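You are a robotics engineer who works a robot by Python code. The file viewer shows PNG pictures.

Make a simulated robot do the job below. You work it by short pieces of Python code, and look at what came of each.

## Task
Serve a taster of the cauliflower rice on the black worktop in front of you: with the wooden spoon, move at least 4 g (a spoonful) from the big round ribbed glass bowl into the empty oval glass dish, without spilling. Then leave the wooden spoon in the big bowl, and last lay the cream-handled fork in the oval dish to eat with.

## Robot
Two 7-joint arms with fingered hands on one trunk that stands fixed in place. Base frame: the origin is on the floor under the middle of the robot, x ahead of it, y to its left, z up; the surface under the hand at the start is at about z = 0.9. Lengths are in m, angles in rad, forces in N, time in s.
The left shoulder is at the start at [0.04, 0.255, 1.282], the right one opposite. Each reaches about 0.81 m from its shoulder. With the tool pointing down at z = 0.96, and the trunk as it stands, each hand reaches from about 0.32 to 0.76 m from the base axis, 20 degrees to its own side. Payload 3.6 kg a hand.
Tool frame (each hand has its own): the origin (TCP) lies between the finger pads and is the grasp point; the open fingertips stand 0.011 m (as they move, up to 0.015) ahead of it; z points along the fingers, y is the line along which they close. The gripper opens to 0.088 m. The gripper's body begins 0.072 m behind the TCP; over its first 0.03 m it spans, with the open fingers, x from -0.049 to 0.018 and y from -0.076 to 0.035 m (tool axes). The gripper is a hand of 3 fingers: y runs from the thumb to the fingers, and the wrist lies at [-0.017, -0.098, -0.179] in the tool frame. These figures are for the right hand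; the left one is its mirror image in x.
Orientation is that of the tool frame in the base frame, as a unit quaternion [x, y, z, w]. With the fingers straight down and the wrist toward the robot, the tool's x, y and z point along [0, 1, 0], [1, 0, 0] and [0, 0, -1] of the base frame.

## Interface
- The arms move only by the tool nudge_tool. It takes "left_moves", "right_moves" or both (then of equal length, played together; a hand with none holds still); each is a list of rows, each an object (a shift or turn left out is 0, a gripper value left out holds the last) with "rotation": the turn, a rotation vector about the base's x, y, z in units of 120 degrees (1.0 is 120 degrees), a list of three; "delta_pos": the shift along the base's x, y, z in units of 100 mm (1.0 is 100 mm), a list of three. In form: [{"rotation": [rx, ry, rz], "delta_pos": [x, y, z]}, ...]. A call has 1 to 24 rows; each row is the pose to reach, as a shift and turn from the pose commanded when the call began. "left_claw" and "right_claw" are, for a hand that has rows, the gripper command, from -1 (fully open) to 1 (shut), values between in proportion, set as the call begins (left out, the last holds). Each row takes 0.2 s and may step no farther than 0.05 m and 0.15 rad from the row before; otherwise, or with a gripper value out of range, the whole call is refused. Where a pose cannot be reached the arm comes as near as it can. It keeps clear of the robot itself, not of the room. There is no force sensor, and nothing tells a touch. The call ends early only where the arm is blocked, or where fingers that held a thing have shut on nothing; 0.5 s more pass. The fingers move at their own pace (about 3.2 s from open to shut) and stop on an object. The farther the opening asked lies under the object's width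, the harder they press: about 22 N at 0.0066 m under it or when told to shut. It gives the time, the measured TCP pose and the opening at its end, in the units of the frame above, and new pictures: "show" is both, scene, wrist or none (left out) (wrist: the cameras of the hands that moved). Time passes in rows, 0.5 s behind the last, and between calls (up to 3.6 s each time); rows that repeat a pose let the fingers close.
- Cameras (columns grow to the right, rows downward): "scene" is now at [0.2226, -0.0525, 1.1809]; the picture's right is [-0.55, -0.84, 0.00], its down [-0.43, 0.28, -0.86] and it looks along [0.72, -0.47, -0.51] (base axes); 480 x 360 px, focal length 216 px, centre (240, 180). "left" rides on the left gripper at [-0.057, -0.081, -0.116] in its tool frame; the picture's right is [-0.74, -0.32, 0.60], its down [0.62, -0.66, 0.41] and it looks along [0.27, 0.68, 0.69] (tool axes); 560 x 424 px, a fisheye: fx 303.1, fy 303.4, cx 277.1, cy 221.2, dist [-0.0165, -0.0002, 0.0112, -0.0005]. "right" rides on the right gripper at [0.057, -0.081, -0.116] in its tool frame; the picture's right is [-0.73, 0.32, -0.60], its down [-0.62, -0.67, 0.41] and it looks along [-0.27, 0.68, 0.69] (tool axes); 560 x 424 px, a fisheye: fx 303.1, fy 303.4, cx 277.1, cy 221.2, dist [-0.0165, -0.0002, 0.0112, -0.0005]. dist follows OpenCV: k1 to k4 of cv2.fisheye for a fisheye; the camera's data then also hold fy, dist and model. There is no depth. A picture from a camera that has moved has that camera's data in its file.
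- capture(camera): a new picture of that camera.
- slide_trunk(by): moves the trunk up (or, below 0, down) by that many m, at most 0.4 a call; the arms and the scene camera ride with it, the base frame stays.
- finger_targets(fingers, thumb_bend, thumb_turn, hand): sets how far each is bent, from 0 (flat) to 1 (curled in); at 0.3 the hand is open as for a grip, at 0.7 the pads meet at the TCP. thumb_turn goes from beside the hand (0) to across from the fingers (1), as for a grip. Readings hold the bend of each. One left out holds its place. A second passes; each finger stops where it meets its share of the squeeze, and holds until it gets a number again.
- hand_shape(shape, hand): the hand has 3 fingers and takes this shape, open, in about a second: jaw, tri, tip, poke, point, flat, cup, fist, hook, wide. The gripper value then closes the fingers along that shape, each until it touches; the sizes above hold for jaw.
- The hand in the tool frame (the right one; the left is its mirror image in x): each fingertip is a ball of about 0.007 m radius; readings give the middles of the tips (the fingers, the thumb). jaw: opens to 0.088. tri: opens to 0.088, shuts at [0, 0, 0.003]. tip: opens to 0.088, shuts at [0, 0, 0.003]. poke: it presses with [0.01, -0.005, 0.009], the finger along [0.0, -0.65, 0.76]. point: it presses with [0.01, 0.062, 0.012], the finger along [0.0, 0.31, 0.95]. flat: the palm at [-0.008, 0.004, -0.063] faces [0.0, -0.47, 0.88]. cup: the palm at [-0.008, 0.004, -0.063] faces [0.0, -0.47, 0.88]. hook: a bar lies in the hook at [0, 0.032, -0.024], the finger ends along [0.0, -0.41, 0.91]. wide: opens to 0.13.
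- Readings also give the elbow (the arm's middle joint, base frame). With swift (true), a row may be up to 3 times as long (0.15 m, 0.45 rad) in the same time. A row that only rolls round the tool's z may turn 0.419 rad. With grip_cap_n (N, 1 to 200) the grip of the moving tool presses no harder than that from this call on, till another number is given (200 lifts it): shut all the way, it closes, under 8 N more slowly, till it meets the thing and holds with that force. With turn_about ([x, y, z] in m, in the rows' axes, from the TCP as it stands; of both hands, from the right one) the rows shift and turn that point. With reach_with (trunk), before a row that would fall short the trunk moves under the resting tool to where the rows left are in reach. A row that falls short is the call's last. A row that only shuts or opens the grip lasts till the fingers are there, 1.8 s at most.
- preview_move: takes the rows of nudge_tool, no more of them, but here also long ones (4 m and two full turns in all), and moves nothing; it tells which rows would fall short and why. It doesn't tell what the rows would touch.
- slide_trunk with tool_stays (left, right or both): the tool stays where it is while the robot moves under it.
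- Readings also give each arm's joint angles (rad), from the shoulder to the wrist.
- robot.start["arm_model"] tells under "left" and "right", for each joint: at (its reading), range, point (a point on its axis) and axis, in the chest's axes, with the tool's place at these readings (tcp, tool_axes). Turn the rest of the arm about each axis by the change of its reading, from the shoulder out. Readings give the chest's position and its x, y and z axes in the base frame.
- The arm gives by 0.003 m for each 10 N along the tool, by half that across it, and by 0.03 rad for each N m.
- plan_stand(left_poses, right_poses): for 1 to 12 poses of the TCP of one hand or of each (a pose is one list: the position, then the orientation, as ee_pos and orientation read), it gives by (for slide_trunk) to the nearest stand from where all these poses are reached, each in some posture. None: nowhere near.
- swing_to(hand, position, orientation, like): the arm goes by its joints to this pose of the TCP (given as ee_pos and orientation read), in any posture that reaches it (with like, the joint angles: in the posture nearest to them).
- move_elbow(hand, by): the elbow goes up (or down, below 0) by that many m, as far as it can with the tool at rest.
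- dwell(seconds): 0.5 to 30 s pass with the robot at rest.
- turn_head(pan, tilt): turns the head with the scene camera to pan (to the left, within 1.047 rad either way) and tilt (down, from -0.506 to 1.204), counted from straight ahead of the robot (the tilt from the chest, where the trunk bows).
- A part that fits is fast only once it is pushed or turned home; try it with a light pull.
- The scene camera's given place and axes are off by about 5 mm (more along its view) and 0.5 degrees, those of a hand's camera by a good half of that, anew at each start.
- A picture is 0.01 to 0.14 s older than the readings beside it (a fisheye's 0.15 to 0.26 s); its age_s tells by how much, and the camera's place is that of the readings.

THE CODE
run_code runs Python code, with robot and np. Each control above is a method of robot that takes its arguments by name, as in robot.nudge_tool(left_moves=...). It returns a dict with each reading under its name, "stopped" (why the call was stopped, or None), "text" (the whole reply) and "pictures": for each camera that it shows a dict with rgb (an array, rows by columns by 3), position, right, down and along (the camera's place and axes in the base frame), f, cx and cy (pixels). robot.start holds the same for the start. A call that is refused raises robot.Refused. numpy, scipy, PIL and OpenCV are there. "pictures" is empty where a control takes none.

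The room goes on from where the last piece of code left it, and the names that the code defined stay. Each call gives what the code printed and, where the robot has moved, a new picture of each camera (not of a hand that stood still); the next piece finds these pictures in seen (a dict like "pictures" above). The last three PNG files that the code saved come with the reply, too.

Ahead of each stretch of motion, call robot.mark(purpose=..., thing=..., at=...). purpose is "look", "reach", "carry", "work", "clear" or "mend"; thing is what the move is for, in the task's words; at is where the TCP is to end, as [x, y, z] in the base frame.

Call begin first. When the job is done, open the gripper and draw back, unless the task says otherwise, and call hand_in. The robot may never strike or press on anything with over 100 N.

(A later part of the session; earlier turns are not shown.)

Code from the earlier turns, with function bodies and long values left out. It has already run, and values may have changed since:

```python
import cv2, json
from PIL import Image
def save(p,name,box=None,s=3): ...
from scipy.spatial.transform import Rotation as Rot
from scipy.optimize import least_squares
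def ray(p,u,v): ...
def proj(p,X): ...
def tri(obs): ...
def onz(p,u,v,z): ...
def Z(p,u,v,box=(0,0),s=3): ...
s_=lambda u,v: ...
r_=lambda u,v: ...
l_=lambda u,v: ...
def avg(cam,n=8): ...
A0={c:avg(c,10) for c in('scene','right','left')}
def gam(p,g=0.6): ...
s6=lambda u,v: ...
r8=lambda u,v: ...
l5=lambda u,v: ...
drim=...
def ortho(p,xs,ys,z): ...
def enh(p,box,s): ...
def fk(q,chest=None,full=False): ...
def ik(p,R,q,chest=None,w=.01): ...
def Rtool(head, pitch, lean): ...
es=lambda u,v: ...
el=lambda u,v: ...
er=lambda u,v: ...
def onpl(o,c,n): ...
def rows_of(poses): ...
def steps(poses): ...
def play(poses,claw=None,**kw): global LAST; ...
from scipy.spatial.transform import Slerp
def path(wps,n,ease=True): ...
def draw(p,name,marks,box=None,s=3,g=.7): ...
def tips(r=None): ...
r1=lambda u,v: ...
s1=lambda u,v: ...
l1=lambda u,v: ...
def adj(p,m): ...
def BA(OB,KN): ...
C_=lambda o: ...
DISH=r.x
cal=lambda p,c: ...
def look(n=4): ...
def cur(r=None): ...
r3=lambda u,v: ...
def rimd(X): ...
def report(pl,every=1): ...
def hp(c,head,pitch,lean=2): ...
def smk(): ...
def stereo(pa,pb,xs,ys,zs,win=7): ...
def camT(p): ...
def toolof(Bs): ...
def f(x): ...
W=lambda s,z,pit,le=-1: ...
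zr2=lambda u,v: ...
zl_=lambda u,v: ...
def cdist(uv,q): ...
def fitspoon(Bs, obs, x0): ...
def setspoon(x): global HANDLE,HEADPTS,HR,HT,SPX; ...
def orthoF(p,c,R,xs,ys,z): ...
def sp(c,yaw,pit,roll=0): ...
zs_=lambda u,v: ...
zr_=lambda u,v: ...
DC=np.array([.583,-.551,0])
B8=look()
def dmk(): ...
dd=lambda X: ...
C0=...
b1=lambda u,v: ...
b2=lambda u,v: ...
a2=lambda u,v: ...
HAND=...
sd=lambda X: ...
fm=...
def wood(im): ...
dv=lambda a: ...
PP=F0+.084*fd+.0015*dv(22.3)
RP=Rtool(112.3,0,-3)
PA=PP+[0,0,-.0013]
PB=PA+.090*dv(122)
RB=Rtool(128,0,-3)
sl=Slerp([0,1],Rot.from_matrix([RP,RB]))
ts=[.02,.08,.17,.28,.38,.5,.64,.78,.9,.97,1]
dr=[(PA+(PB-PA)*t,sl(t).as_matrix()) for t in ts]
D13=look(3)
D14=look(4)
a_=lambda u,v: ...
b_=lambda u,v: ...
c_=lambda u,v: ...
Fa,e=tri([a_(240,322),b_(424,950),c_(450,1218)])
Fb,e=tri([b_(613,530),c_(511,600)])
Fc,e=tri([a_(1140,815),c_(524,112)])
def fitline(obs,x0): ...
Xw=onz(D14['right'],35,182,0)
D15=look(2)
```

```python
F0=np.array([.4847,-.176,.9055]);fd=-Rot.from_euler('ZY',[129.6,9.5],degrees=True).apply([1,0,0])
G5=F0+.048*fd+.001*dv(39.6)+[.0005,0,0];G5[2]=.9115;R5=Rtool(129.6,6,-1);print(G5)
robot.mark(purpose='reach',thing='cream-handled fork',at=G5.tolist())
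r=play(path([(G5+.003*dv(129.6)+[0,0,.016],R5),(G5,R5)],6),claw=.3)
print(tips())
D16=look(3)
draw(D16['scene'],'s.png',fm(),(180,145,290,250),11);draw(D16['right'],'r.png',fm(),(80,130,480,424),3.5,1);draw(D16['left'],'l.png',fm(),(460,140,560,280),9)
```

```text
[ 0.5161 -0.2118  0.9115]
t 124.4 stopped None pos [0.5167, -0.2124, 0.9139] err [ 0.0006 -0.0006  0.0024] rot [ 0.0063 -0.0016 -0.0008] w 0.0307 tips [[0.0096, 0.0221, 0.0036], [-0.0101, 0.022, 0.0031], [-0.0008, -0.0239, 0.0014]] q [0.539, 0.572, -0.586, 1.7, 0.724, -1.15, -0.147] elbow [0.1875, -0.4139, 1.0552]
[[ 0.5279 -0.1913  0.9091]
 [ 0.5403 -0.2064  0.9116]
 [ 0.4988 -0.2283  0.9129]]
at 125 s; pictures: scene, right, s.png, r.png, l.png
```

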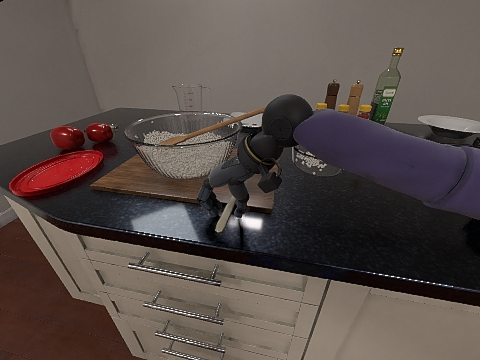

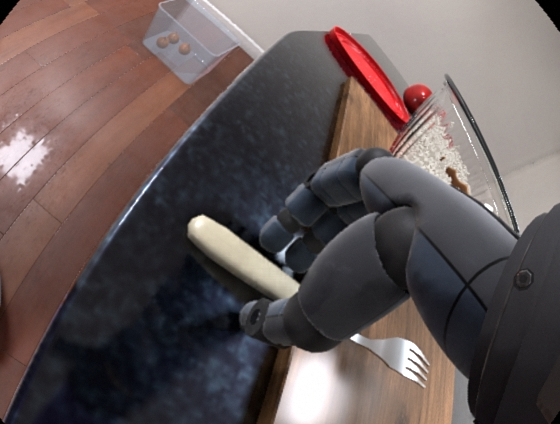

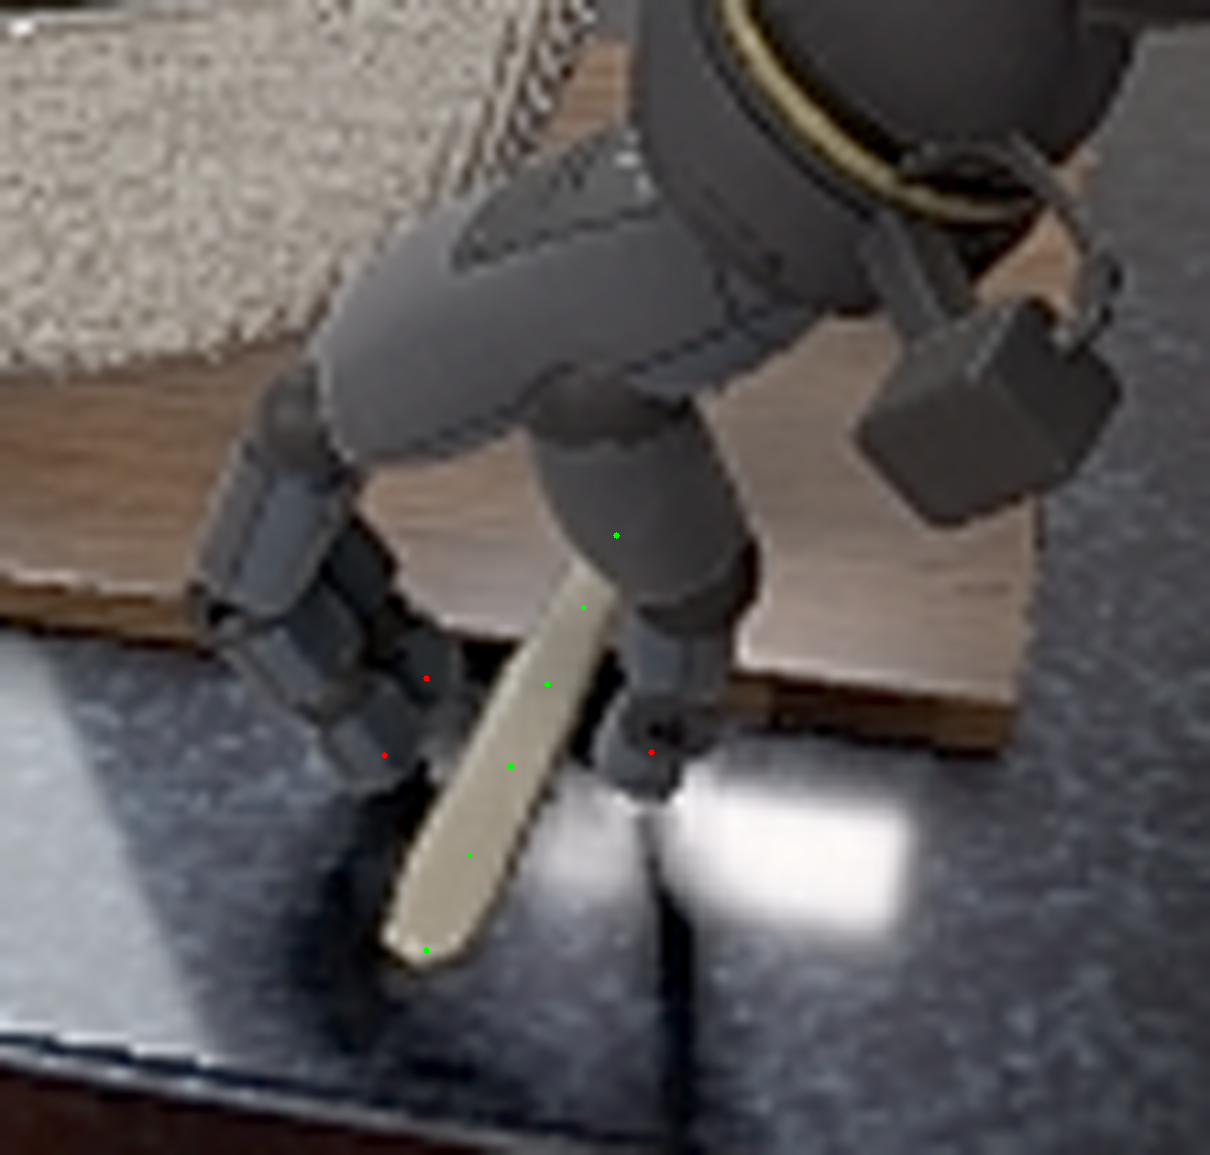

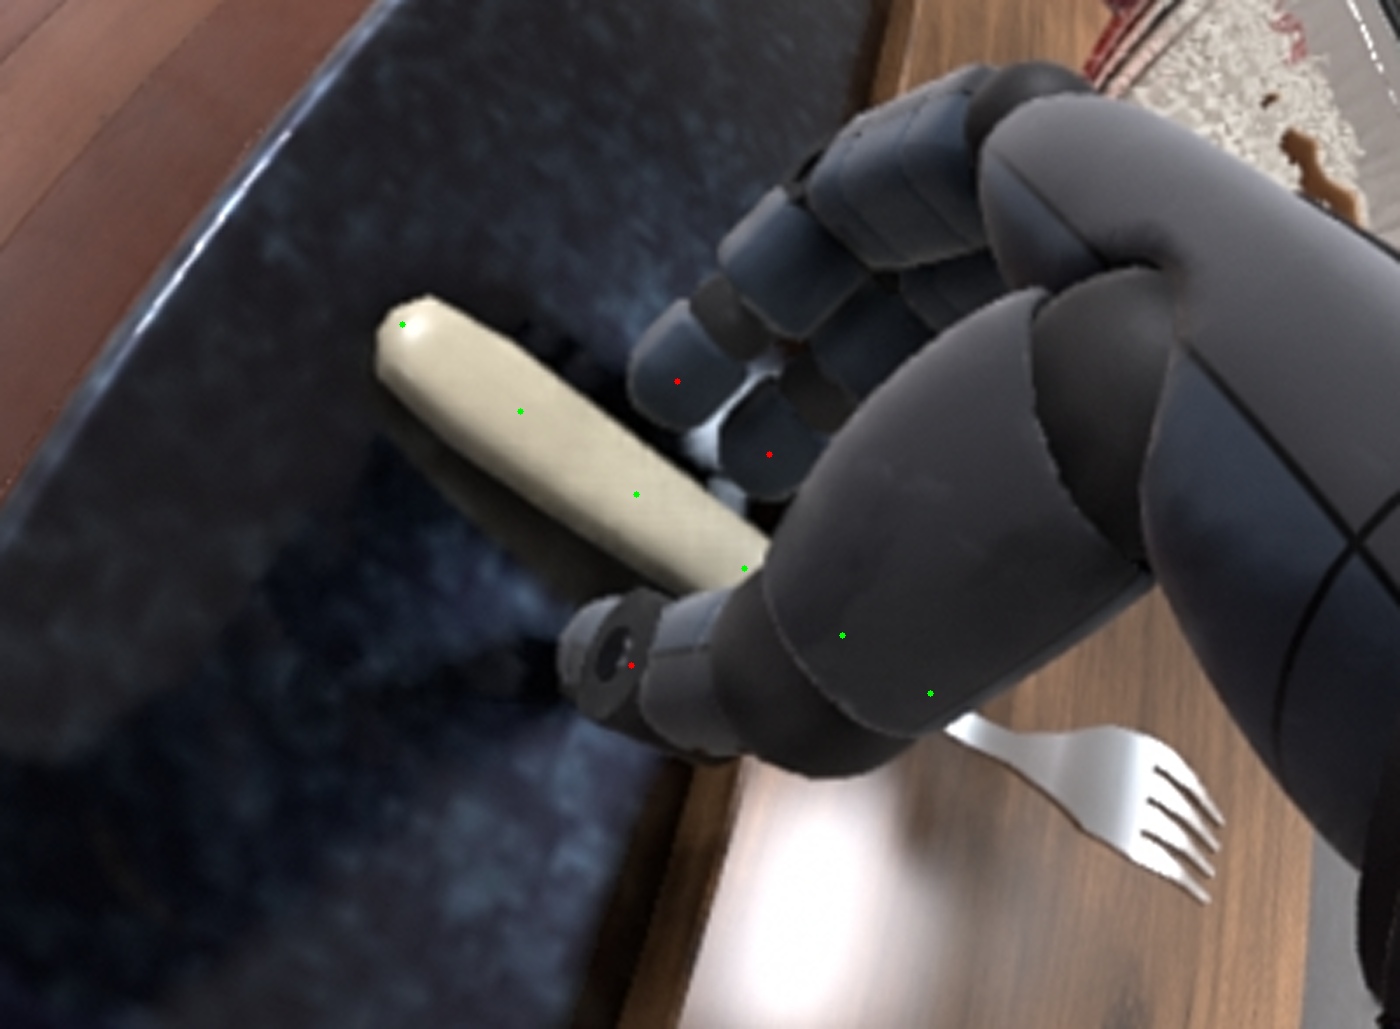

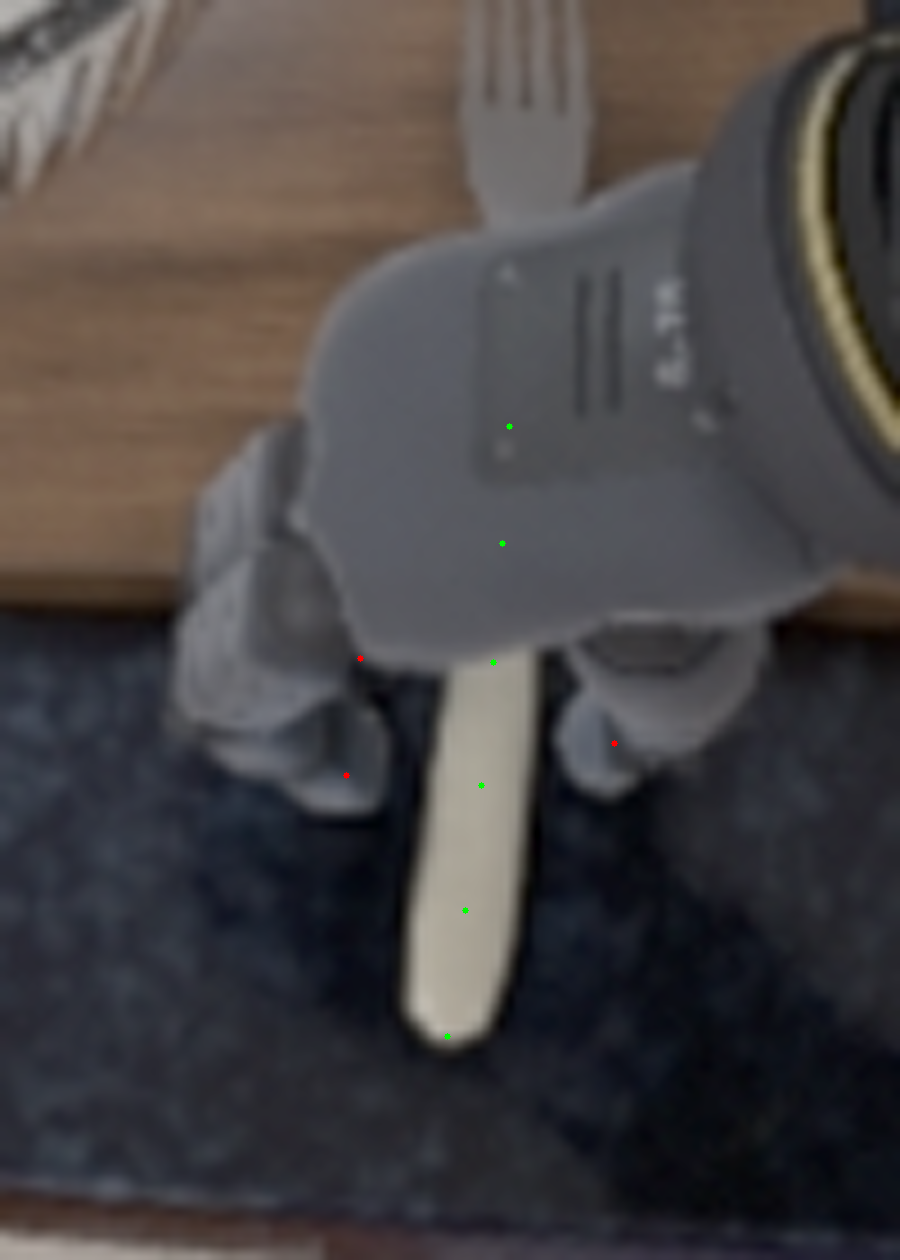

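```python
R6=Rtool(129.6,7,1.5);G6=G5-.0007*dv(39.6)
r=play([(G6,R6)]*5,claw=1,grip_cap_n=10)
print(tips())
D17=look(3)
draw(D17['scene'],'s.png',fm(),(180,145,290,250),11);draw(D17['right'],'r.png',fm(),(80,130,480,424),3.5,1);draw(D17['left'],'l.png',fm(),(460,140,560,280),9)
```

```text
t 127.0 stopped None pos [0.5158, -0.2128, 0.9129] err [ 0.0002 -0.0005  0.0014] rot [ 0.001  -0.0031  0.0029] w 0.0113 tips [[0.0102, 0.0111, 0.0031], [-0.01, 0.0105, 0.0026], [-0.0003, -0.0149, 0.002]] q [0.508, 0.586, -0.579, 1.728, 0.707, -1.1, -0.154] elbow [0.1787, -0.4123, 1.0507]
[[ 0.5181 -0.1981  0.9089]
 [ 0.5305 -0.2139  0.9119]
 [ 0.5048 -0.2227  0.9105]]
at 127 s; pictures: scene, right, s.png, r.png, l.png
```

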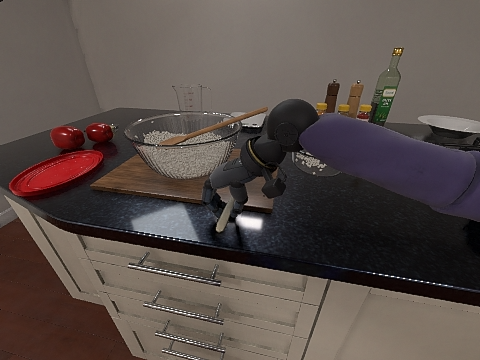

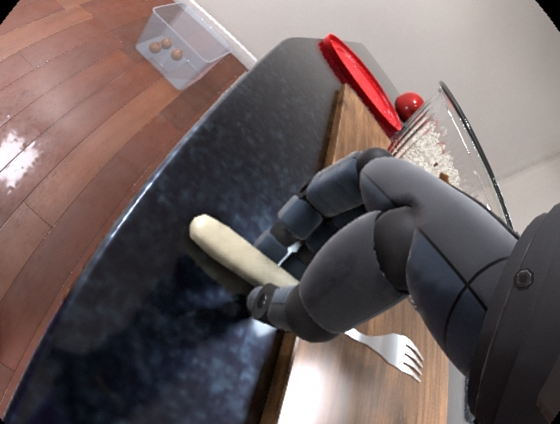

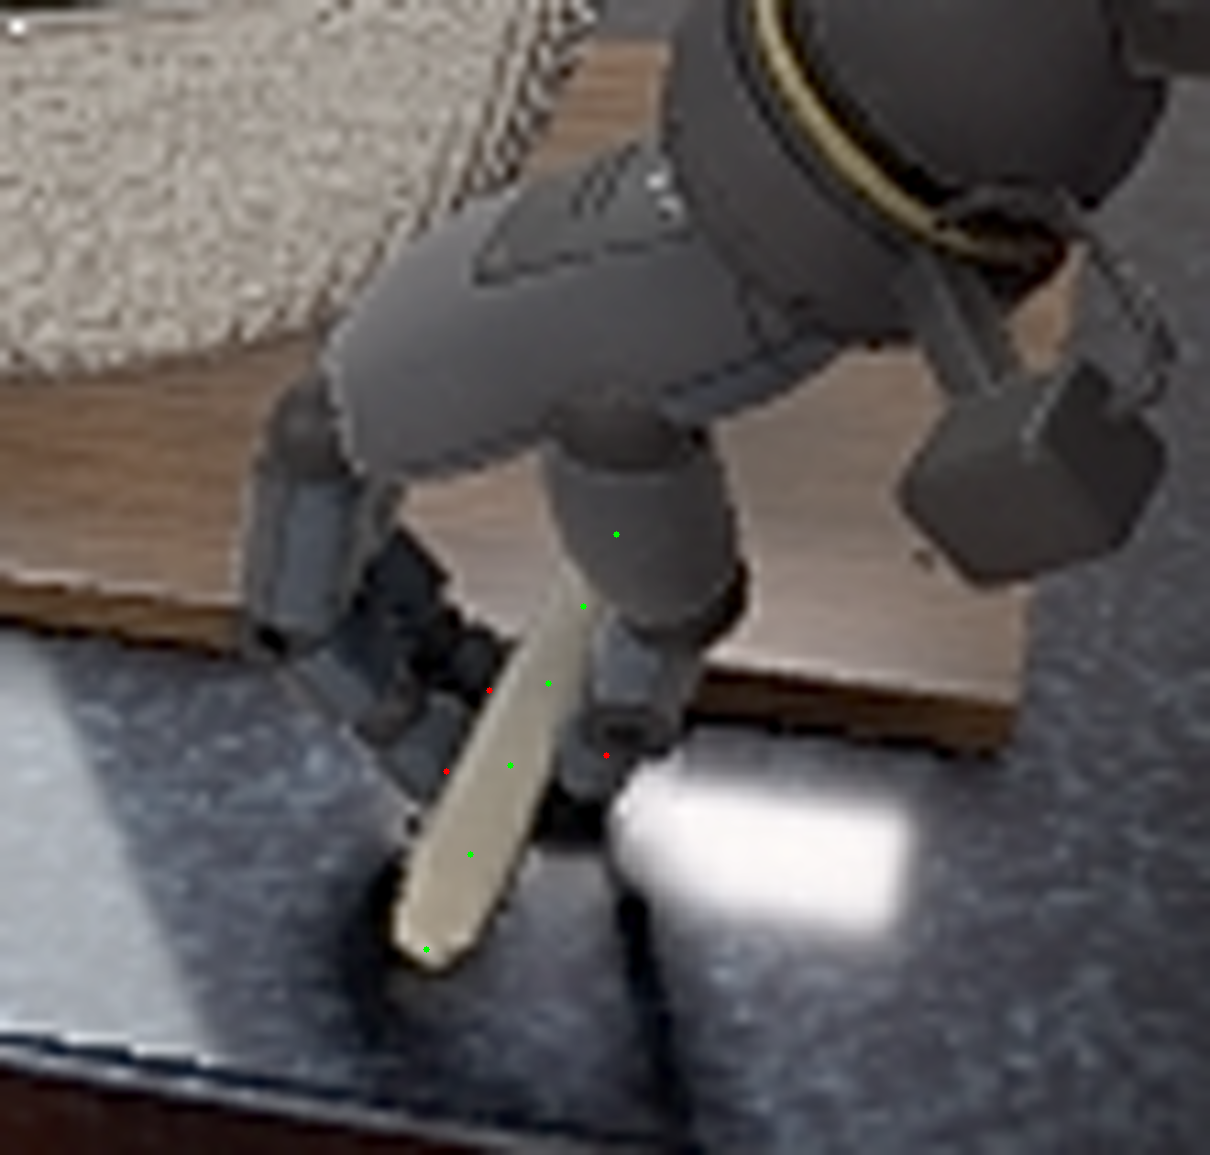

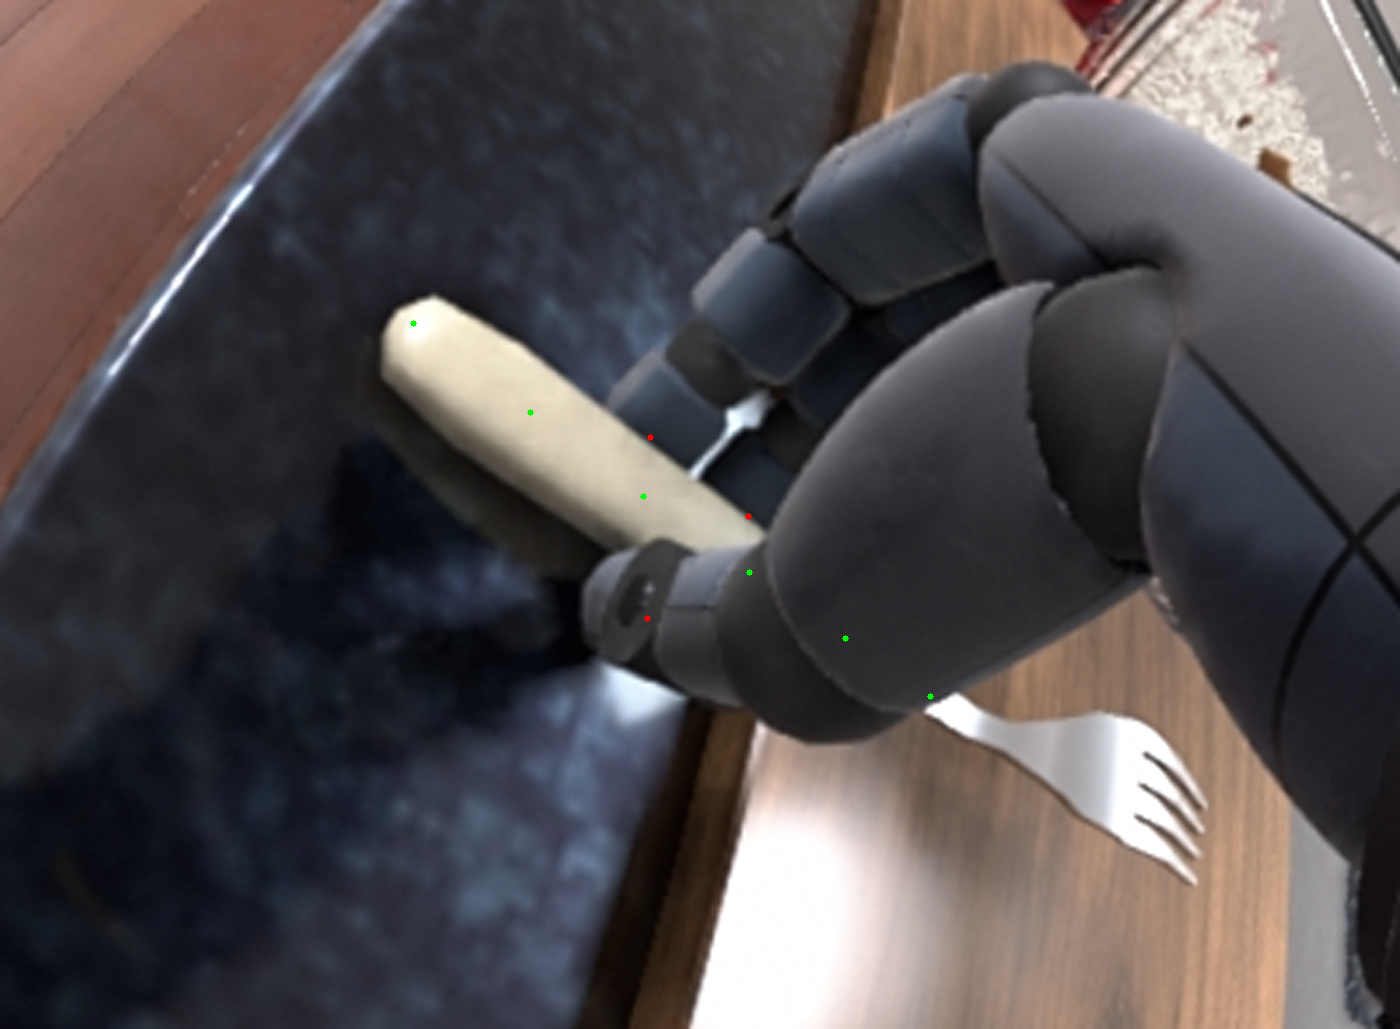

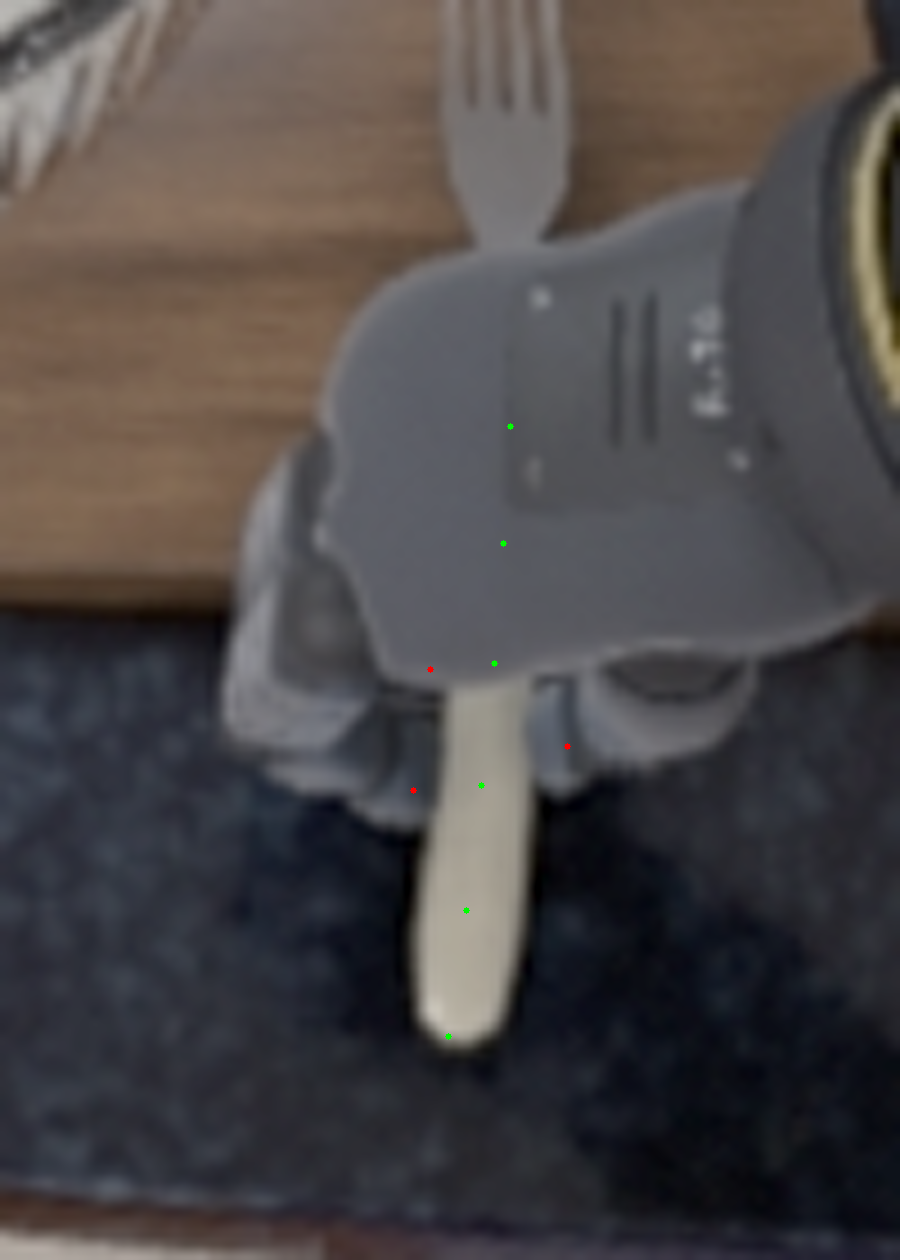

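```python
hdg=133;cF=DC+.046*dv(135)
robot.mark(purpose='carry',thing='cream-handled fork',at=(cF+[0,0,.922]).tolist())
r=play(path([(G6+[0,-.002,.012],R6),(G6+[-.001,-.01,.026],R6)],4))
D18=look(3)
draw(D18['scene'],'s.png',[],(180,135,290,240),11);draw(D18['right'],'r.png',[],(80,130,480,424),3.5,1)
pl10=path([((.512,-.29,.98),Rtool(130,5,2)),((.525,-.41,.997),Rtool(131,3,2)),(cF+[0,0,.992],Rtool(hdg,1,2))],16)
for hh in(133,131):
    print(robot.preview_move(right_moves=rows_of(pl10+[(cF+[0,0,z],Rtool(hh,1,2)) for z in(.97,.95,.93,.918)]))['text'])
```

```text
t 128.5 stopped None pos [0.5154, -0.2229, 0.9386] err [ 0.0008 -0.0006  0.0011] rot [-0.0018 -0.004   0.0046] w 0.0108 tips [[0.0102, 0.0111, 0.0031], [-0.01, 0.0105, 0.0026], [0.0003, -0.0143, 0.0016]] q [0.529, 0.625, -0.553, 1.782, 0.75, -1.155, -0.143] elbow [0.1802, -0.4221, 1.0623]
every row is in reach
right fingertips at the last pose, as now bent (base frame): [[0.552, -0.504, 0.917], [0.565, -0.518, 0.917], [0.54, -0.528, 0.917]]
every row is in reach
right fingertips at the last pose, as now bent (base frame): [[0.552, -0.504, 0.917], [0.565, -0.519, 0.917], [0.54, -0.528, 0.917]]
at 129 s; pictures: scene, right, s.png, r.png
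```

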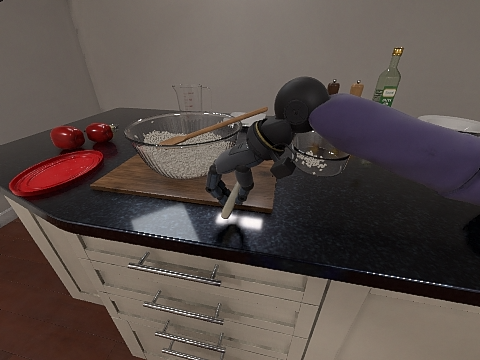

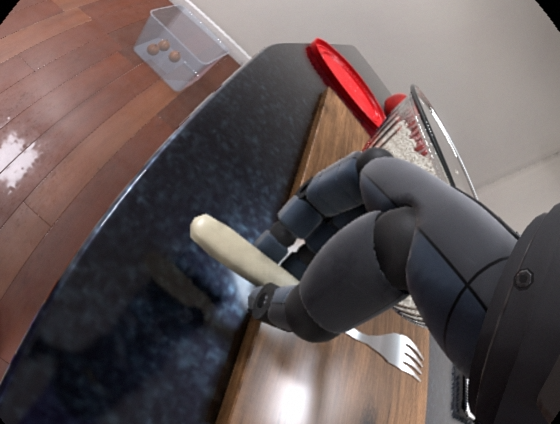

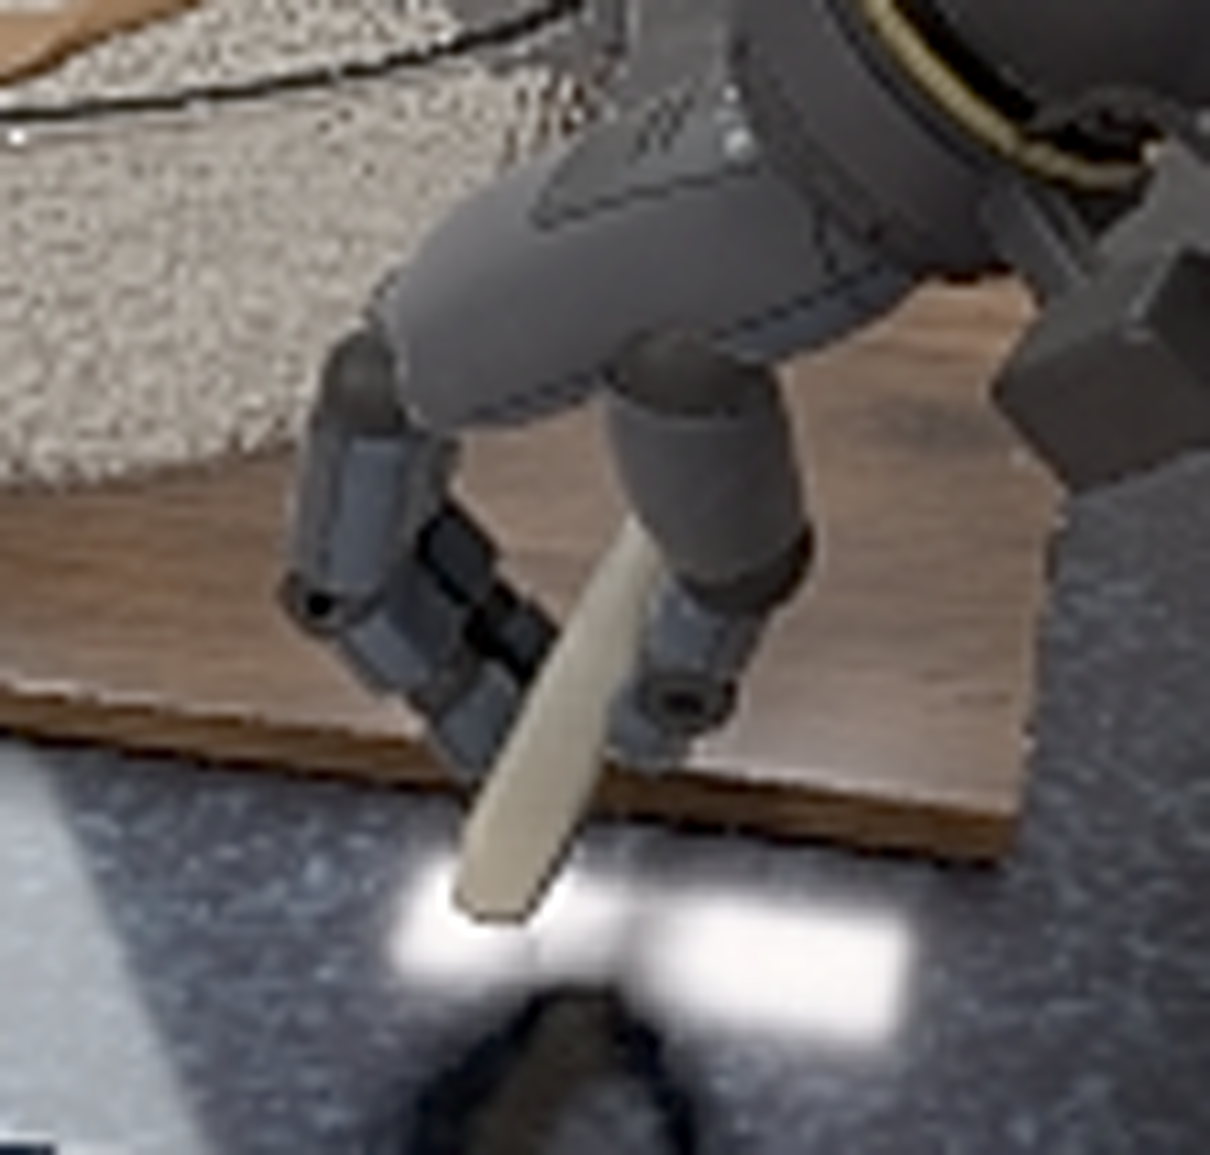

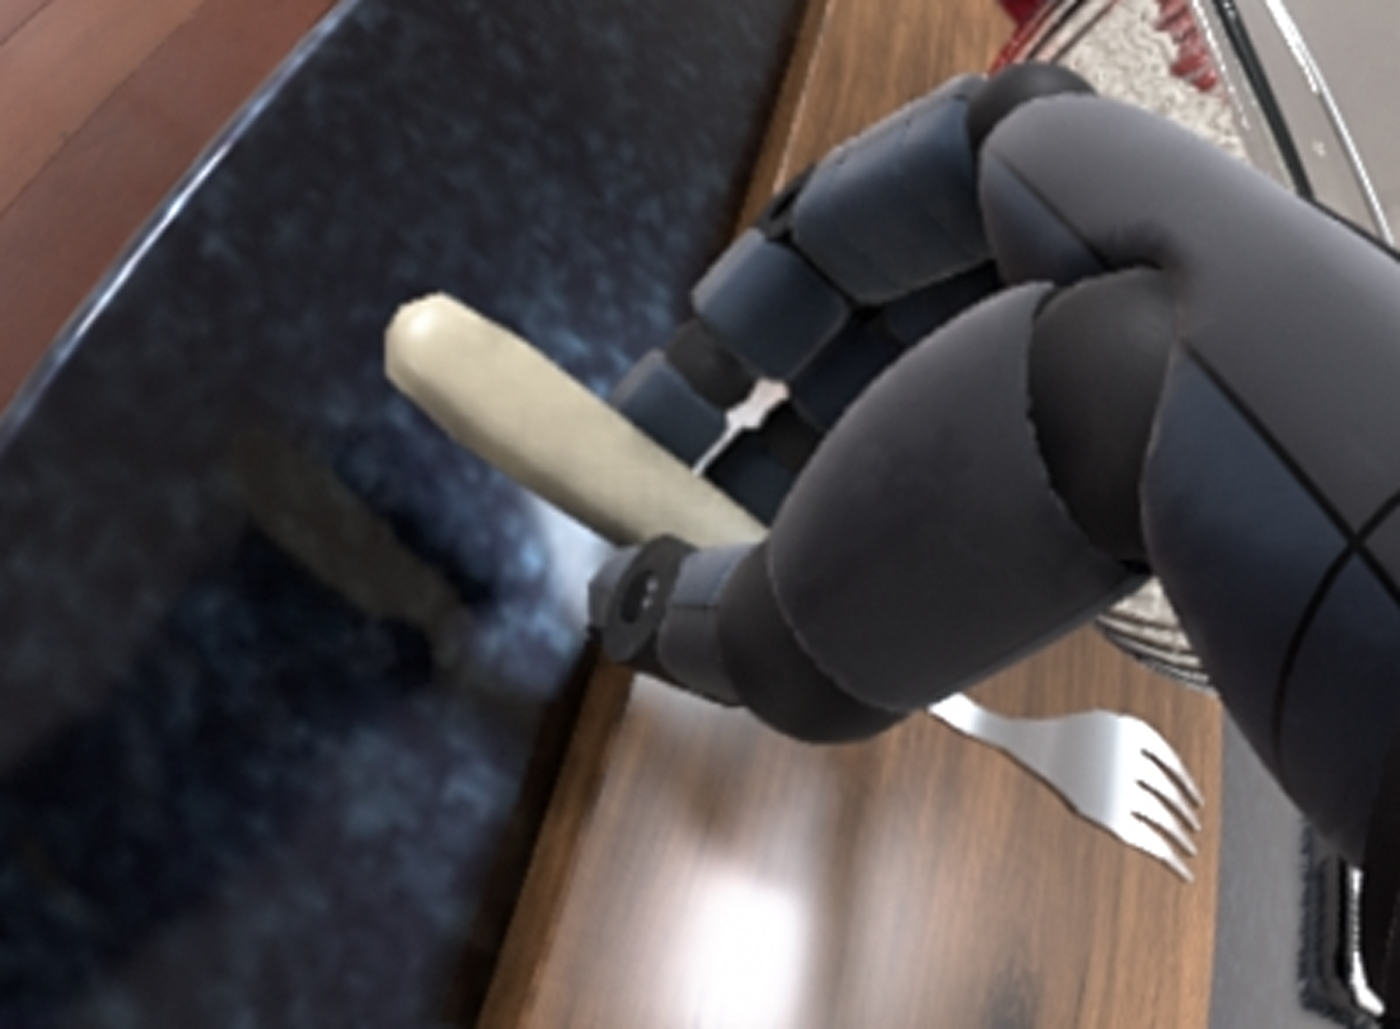

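```python
FK=np.linspace([.048,-.002,.002],[-.141,.002,-.008],20);FKW=np.vstack([FK,FK[-5:]+[0,.012,0],FK[-5:]-[0,.012,0]])
cl=[min(g(p+Q@R.T) for p,R in pl10) for g in(rimd,sd,dd) for Q in(FKW,HAND)];print(np.array(cl),steps(pl10))
if min(cl)>.012:
    r=play(pl10);E1=look(4)
    def km():
        p,R=cur();return [(p+FKW@R.T,(0,255,0))]+dmk()
    draw(E1['scene'],'s.png',km(),(260,90,390,200),10);draw(E1['right'],'r.png',km(),None,3,.7)
```

```text
[0.0534 0.0283 0.0594 0.0699 0.0265 0.0206] (np.float64(0.026490774670037437), 0.010650772294473771)
t 132.9 stopped None pos [0.5507, -0.5173, 0.9923] err [0.0002 0.0012 0.0003] rot [ 0.0012 -0.0049 -0.0053] w 0.0101 tips [[0.0102, 0.0111, 0.0031], [-0.01, 0.0105, 0.0026], [0.0003, -0.0143, 0.0016]] q [0.862, 0.857, -0.321, 0.888, 1.41, -1.344, -1.11] elbow [0.2113, -0.4849, 1.1556]
at 133 s; pictures: scene, right, s.png, r.png
```

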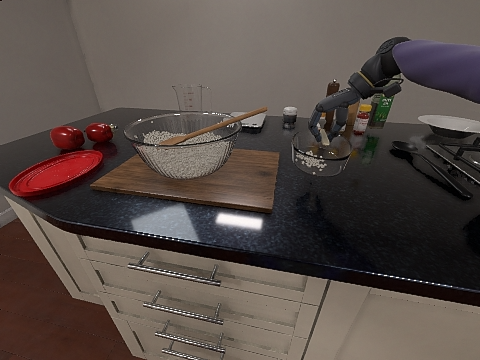

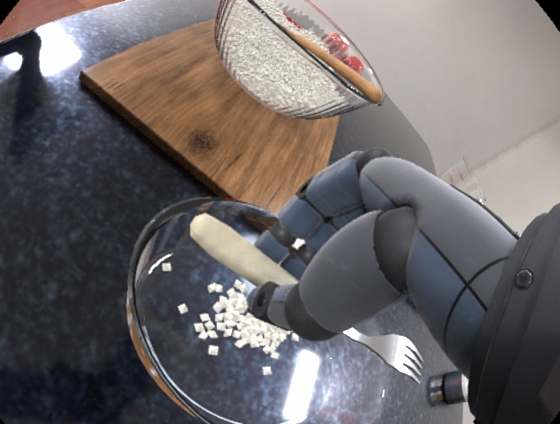

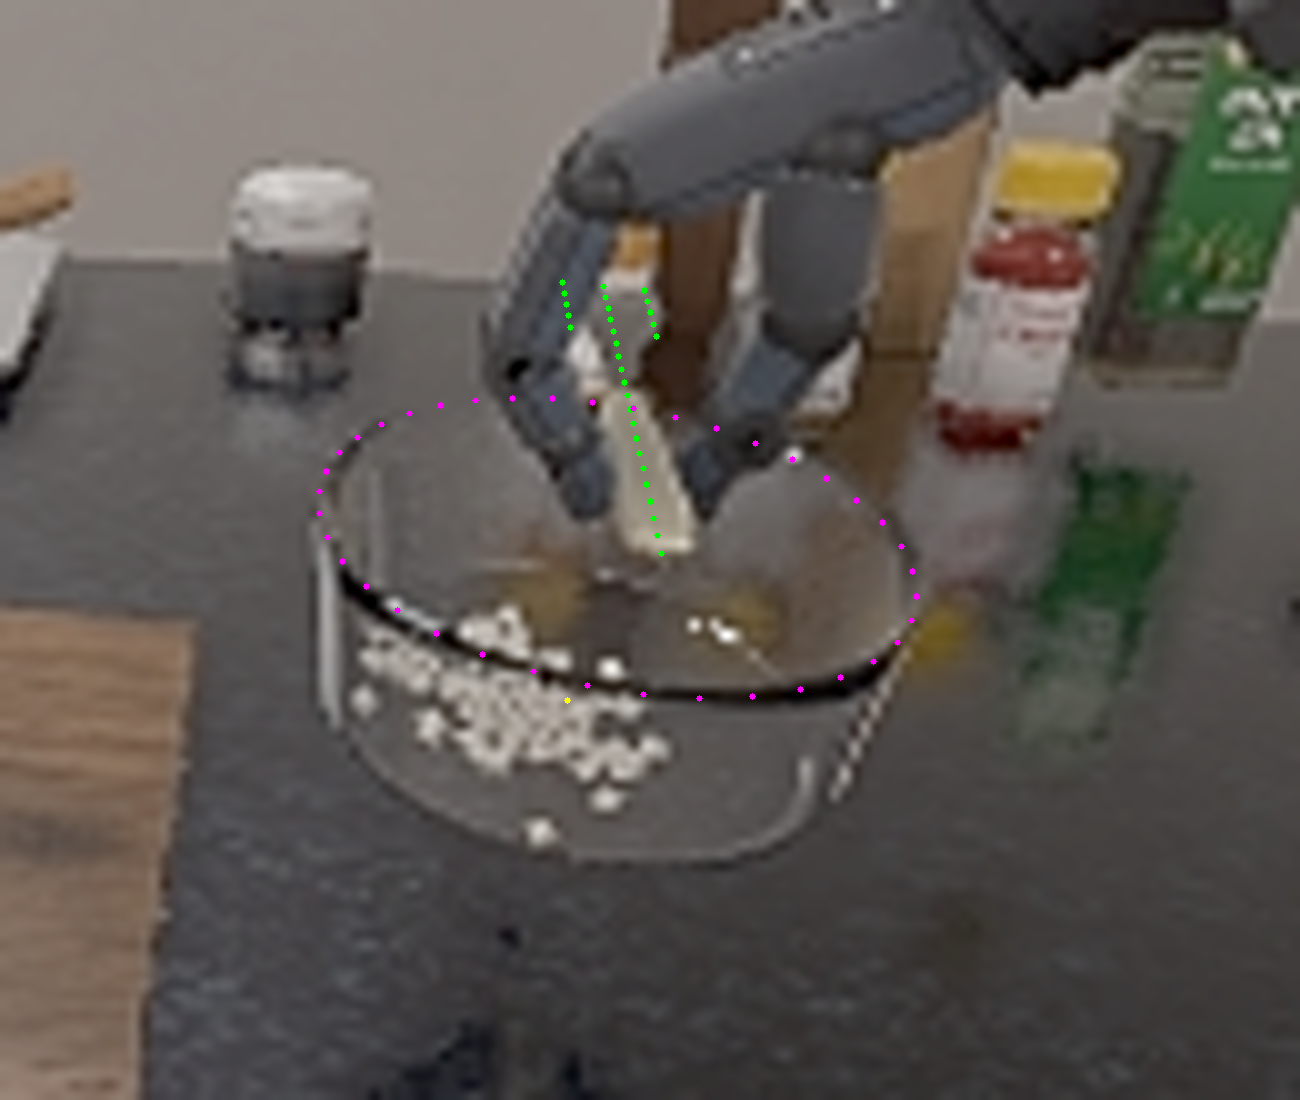

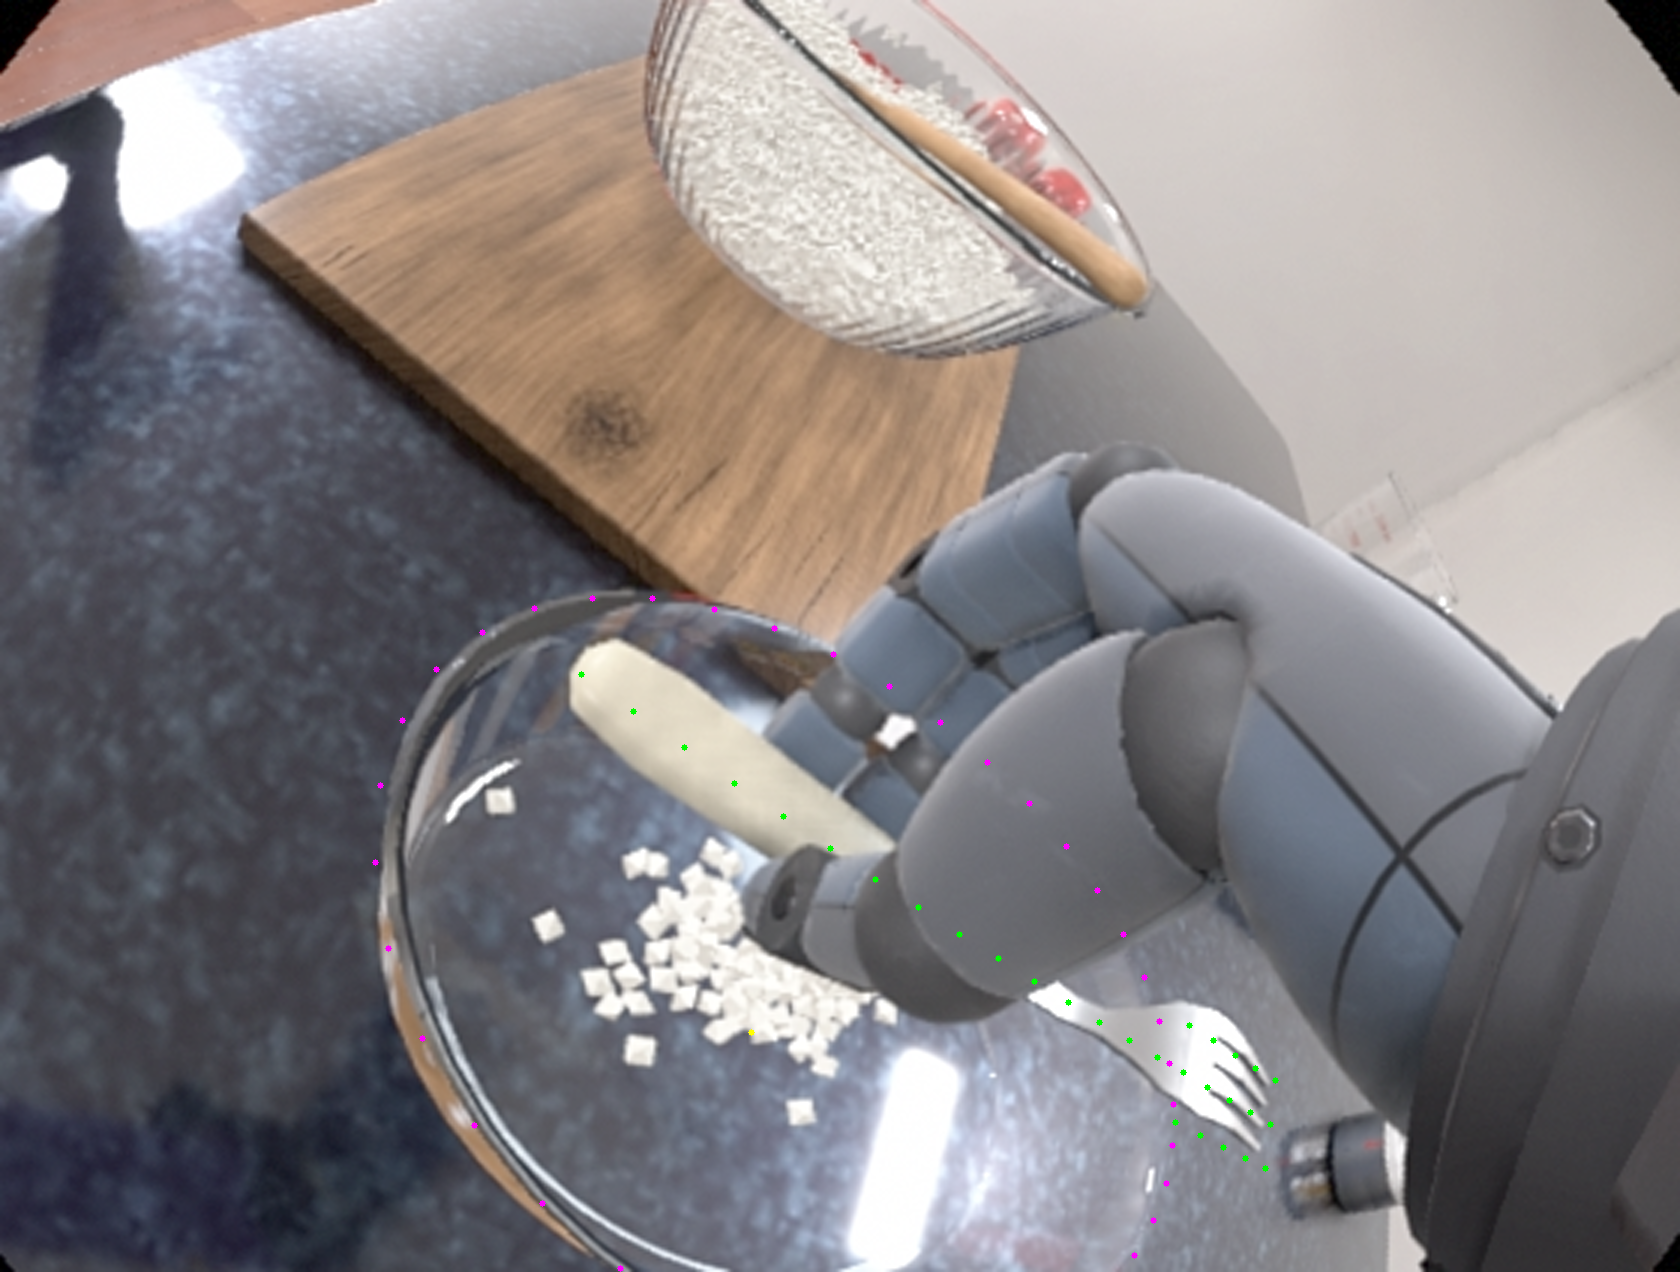

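```python
e1=lambda u,v:Z(E1['right'],u,v,(0,0),3);c0=lambda u,v:Z(C0['right'],u,v,(0,0),3);b8=lambda u,v:Z(B8['right'],u,v,(0,0),2.5);es1=lambda u,v:Z(E1['scene'],u,v,(260,90),10)
print(tri([e1(500,801),c0(215,1081),es1(540,832)]),tri([e1(548,926),c0(293,1055),es1(606,798)]))
dr2=[C_(q) for q in drim]+[e1(*a) for a in[(800,640),(700,602),(600,598),(510,630),(430,725),(395,850),(415,1000),(475,1125),(560,1225),(1152,1180)]]+[c0(*a) for a in[(450,628),(545,650),(612,720),(630,890),(580,1035),(470,1170),(330,1222),(210,1180),(140,1020),(160,860),(340,655)]]+[b8(*a) for a in[(430,412),(510,450),(562,560),(552,720),(490,880),(400,990),(270,1045),(150,1015),(88,870),(100,720),(320,440)]]
def f(x):
    o=[]
    for q in dr2:
        d=onz(*q,x[2])[:2]-x[:2];c,s=np.cos(x[5]),np.sin(x[5])
        a=d@[c,s];b=d@[-s,c];o.append((np.hypot(a/x[3],b/x[4])-1)*.07)
    return o
r=least_squares(f,DISH);print('dish',r.x,np.abs(r.fun).max());DISH=r.x
tt=np.linspace(0,2*np.pi,400);c,s=np.cos(DISH[5]),np.sin(DISH[5]);a=DISH[3]*np.cos(tt);b=DISH[4]*np.sin(tt)
DR=np.c_[DISH[0]+a*c-b*s,DISH[1]+a*s+b*c,0*tt+DISH[2]]
loc=lambda X:np.c_[(np.atleast_2d(X)[:,:2]-DISH[:2])@np.array([[c,-s],[s,c]]),np.atleast_2d(X)[:,2]]
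print('floor ring',loc(np.array([onz(*q,.907) for q in[e1(515,762),e1(450,815),c0(320,1155),c0(200,1095),c0(450,1090),c0(548,880),c0(500,740),b8(290,992),b8(450,538),b8(385,545)]])))
cF=np.r_[DISH[:2],0]+.046*dv(135)-.004*dv(45);RE=Rtool(133,0,2)
print('fork',loc(cF+[0,0,.92]+FKW[[0,19,24,29]]@RE.T),'hand',dd(cF+[0,0,.922]+HAND@RE.T),dd(cF+[0,0,.937]+HAND@RE.T))
pl11=path([(cF+[0,0,.965],RE),(cF+[0,0,.92],RE)],9);print(robot.preview_move(right_moves=rows_of(pl11))['text'])
```

```text
(array([ 0.5329, -0.4803,  0.9088]), [array([-1. , -0.2]), array([ 0.3, -0.3]), array([-0.1, -0.1])]) (array([ 0.5371, -0.5114,  0.9075]), [array([-0.6, -0.4]), array([ 0.6, -0. ]), array([-0.2, -0. ])])
dish [ 0.5818 -0.5507  0.9614  0.1106  0.0774 -0.7682] 0.004902687448272366
floor ring [[-0.0848  0.0291  0.907 ]
 [-0.0917  0.0072  0.907 ]
 [-0.0858 -0.0284  0.907 ]
 [-0.0919  0.0185  0.907 ]
 [-0.0372 -0.0598  0.907 ]
 [ 0.0593 -0.0531  0.907 ]
 [ 0.0948 -0.0037  0.907 ]
 [-0.0913 -0.0129  0.907 ]
 [ 0.0897  0.0126  0.907 ]
 [ 0.0772  0.0382  0.907 ]]
fork [[-0.0941 -0.0026  0.9179]
 [ 0.0948 -0.0088  0.9281]
 [ 0.0955  0.0031  0.9285]
 [ 0.0942 -0.0208  0.9276]] hand 0.01106037308407929 0.00720043996603621
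every row is in reach
right fingertips at the last pose, as now bent (base frame): [[0.548, -0.506, 0.919], [0.561, -0.521, 0.919], [0.536, -0.53, 0.919]]
at 133 s; pictures: scene
```

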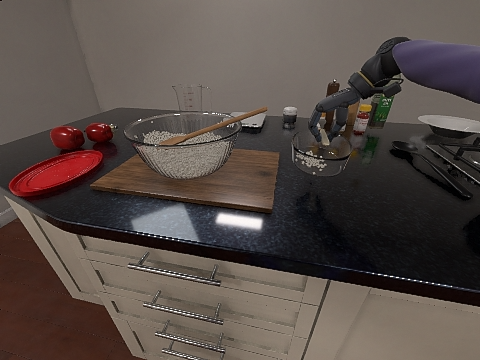

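```python
cF=np.r_[DISH[:2],0]+.047*dv(136)-.003*dv(46)
for hh,pit in[(135.5,-1),(135.5,0),(135,1),(134,0)]:
    RE=Rtool(hh,pit,3);pl11=path([(cF+[0,0,.965],RE),(cF+[0,0,.923],RE)],9)
    t=robot.preview_move(right_moves=rows_of(pl11))['text'];print(hh,pit,t.split('\n')[0])
    if 'every row is in reach' in t:break
print('fork',loc(cF+[0,0,.923]+FKW[[0,19,24,29]]@RE.T))
if 'every row is in reach' in t:
    robot.mark(purpose='carry',thing='cream-handled fork',at=pl11[-1][0].tolist())
    r=play(pl11);E2=look(4)
    draw(E2['scene'],'s.png',dmk(),(260,90,390,200),10);draw(E2['right'],'r.png',dmk(),None,3,.7)
```

```text
135.5 -1 every row is in reach
fork [[-0.095  -0.0045  0.9217]
 [ 0.0941 -0.0026  0.9286]
 [ 0.0942  0.0094  0.9293]
 [ 0.094  -0.0146  0.928 ]]
t 135.9 stopped None pos [0.5456, -0.5214, 0.9235] err [-0.0003 -0.0012  0.0005] rot [ 0.0015  0.0013 -0.0024] w 0.0101 tips [[0.0102, 0.0111, 0.0031], [-0.01, 0.0105, 0.0026], [0.0003, -0.0143, 0.0016]] q [0.925, 0.747, -0.325, 0.541, 1.417, -1.314, -1.396] elbow [0.2407, -0.4626, 1.151]
at 136 s; pictures: scene, right, s.png, r.png
```

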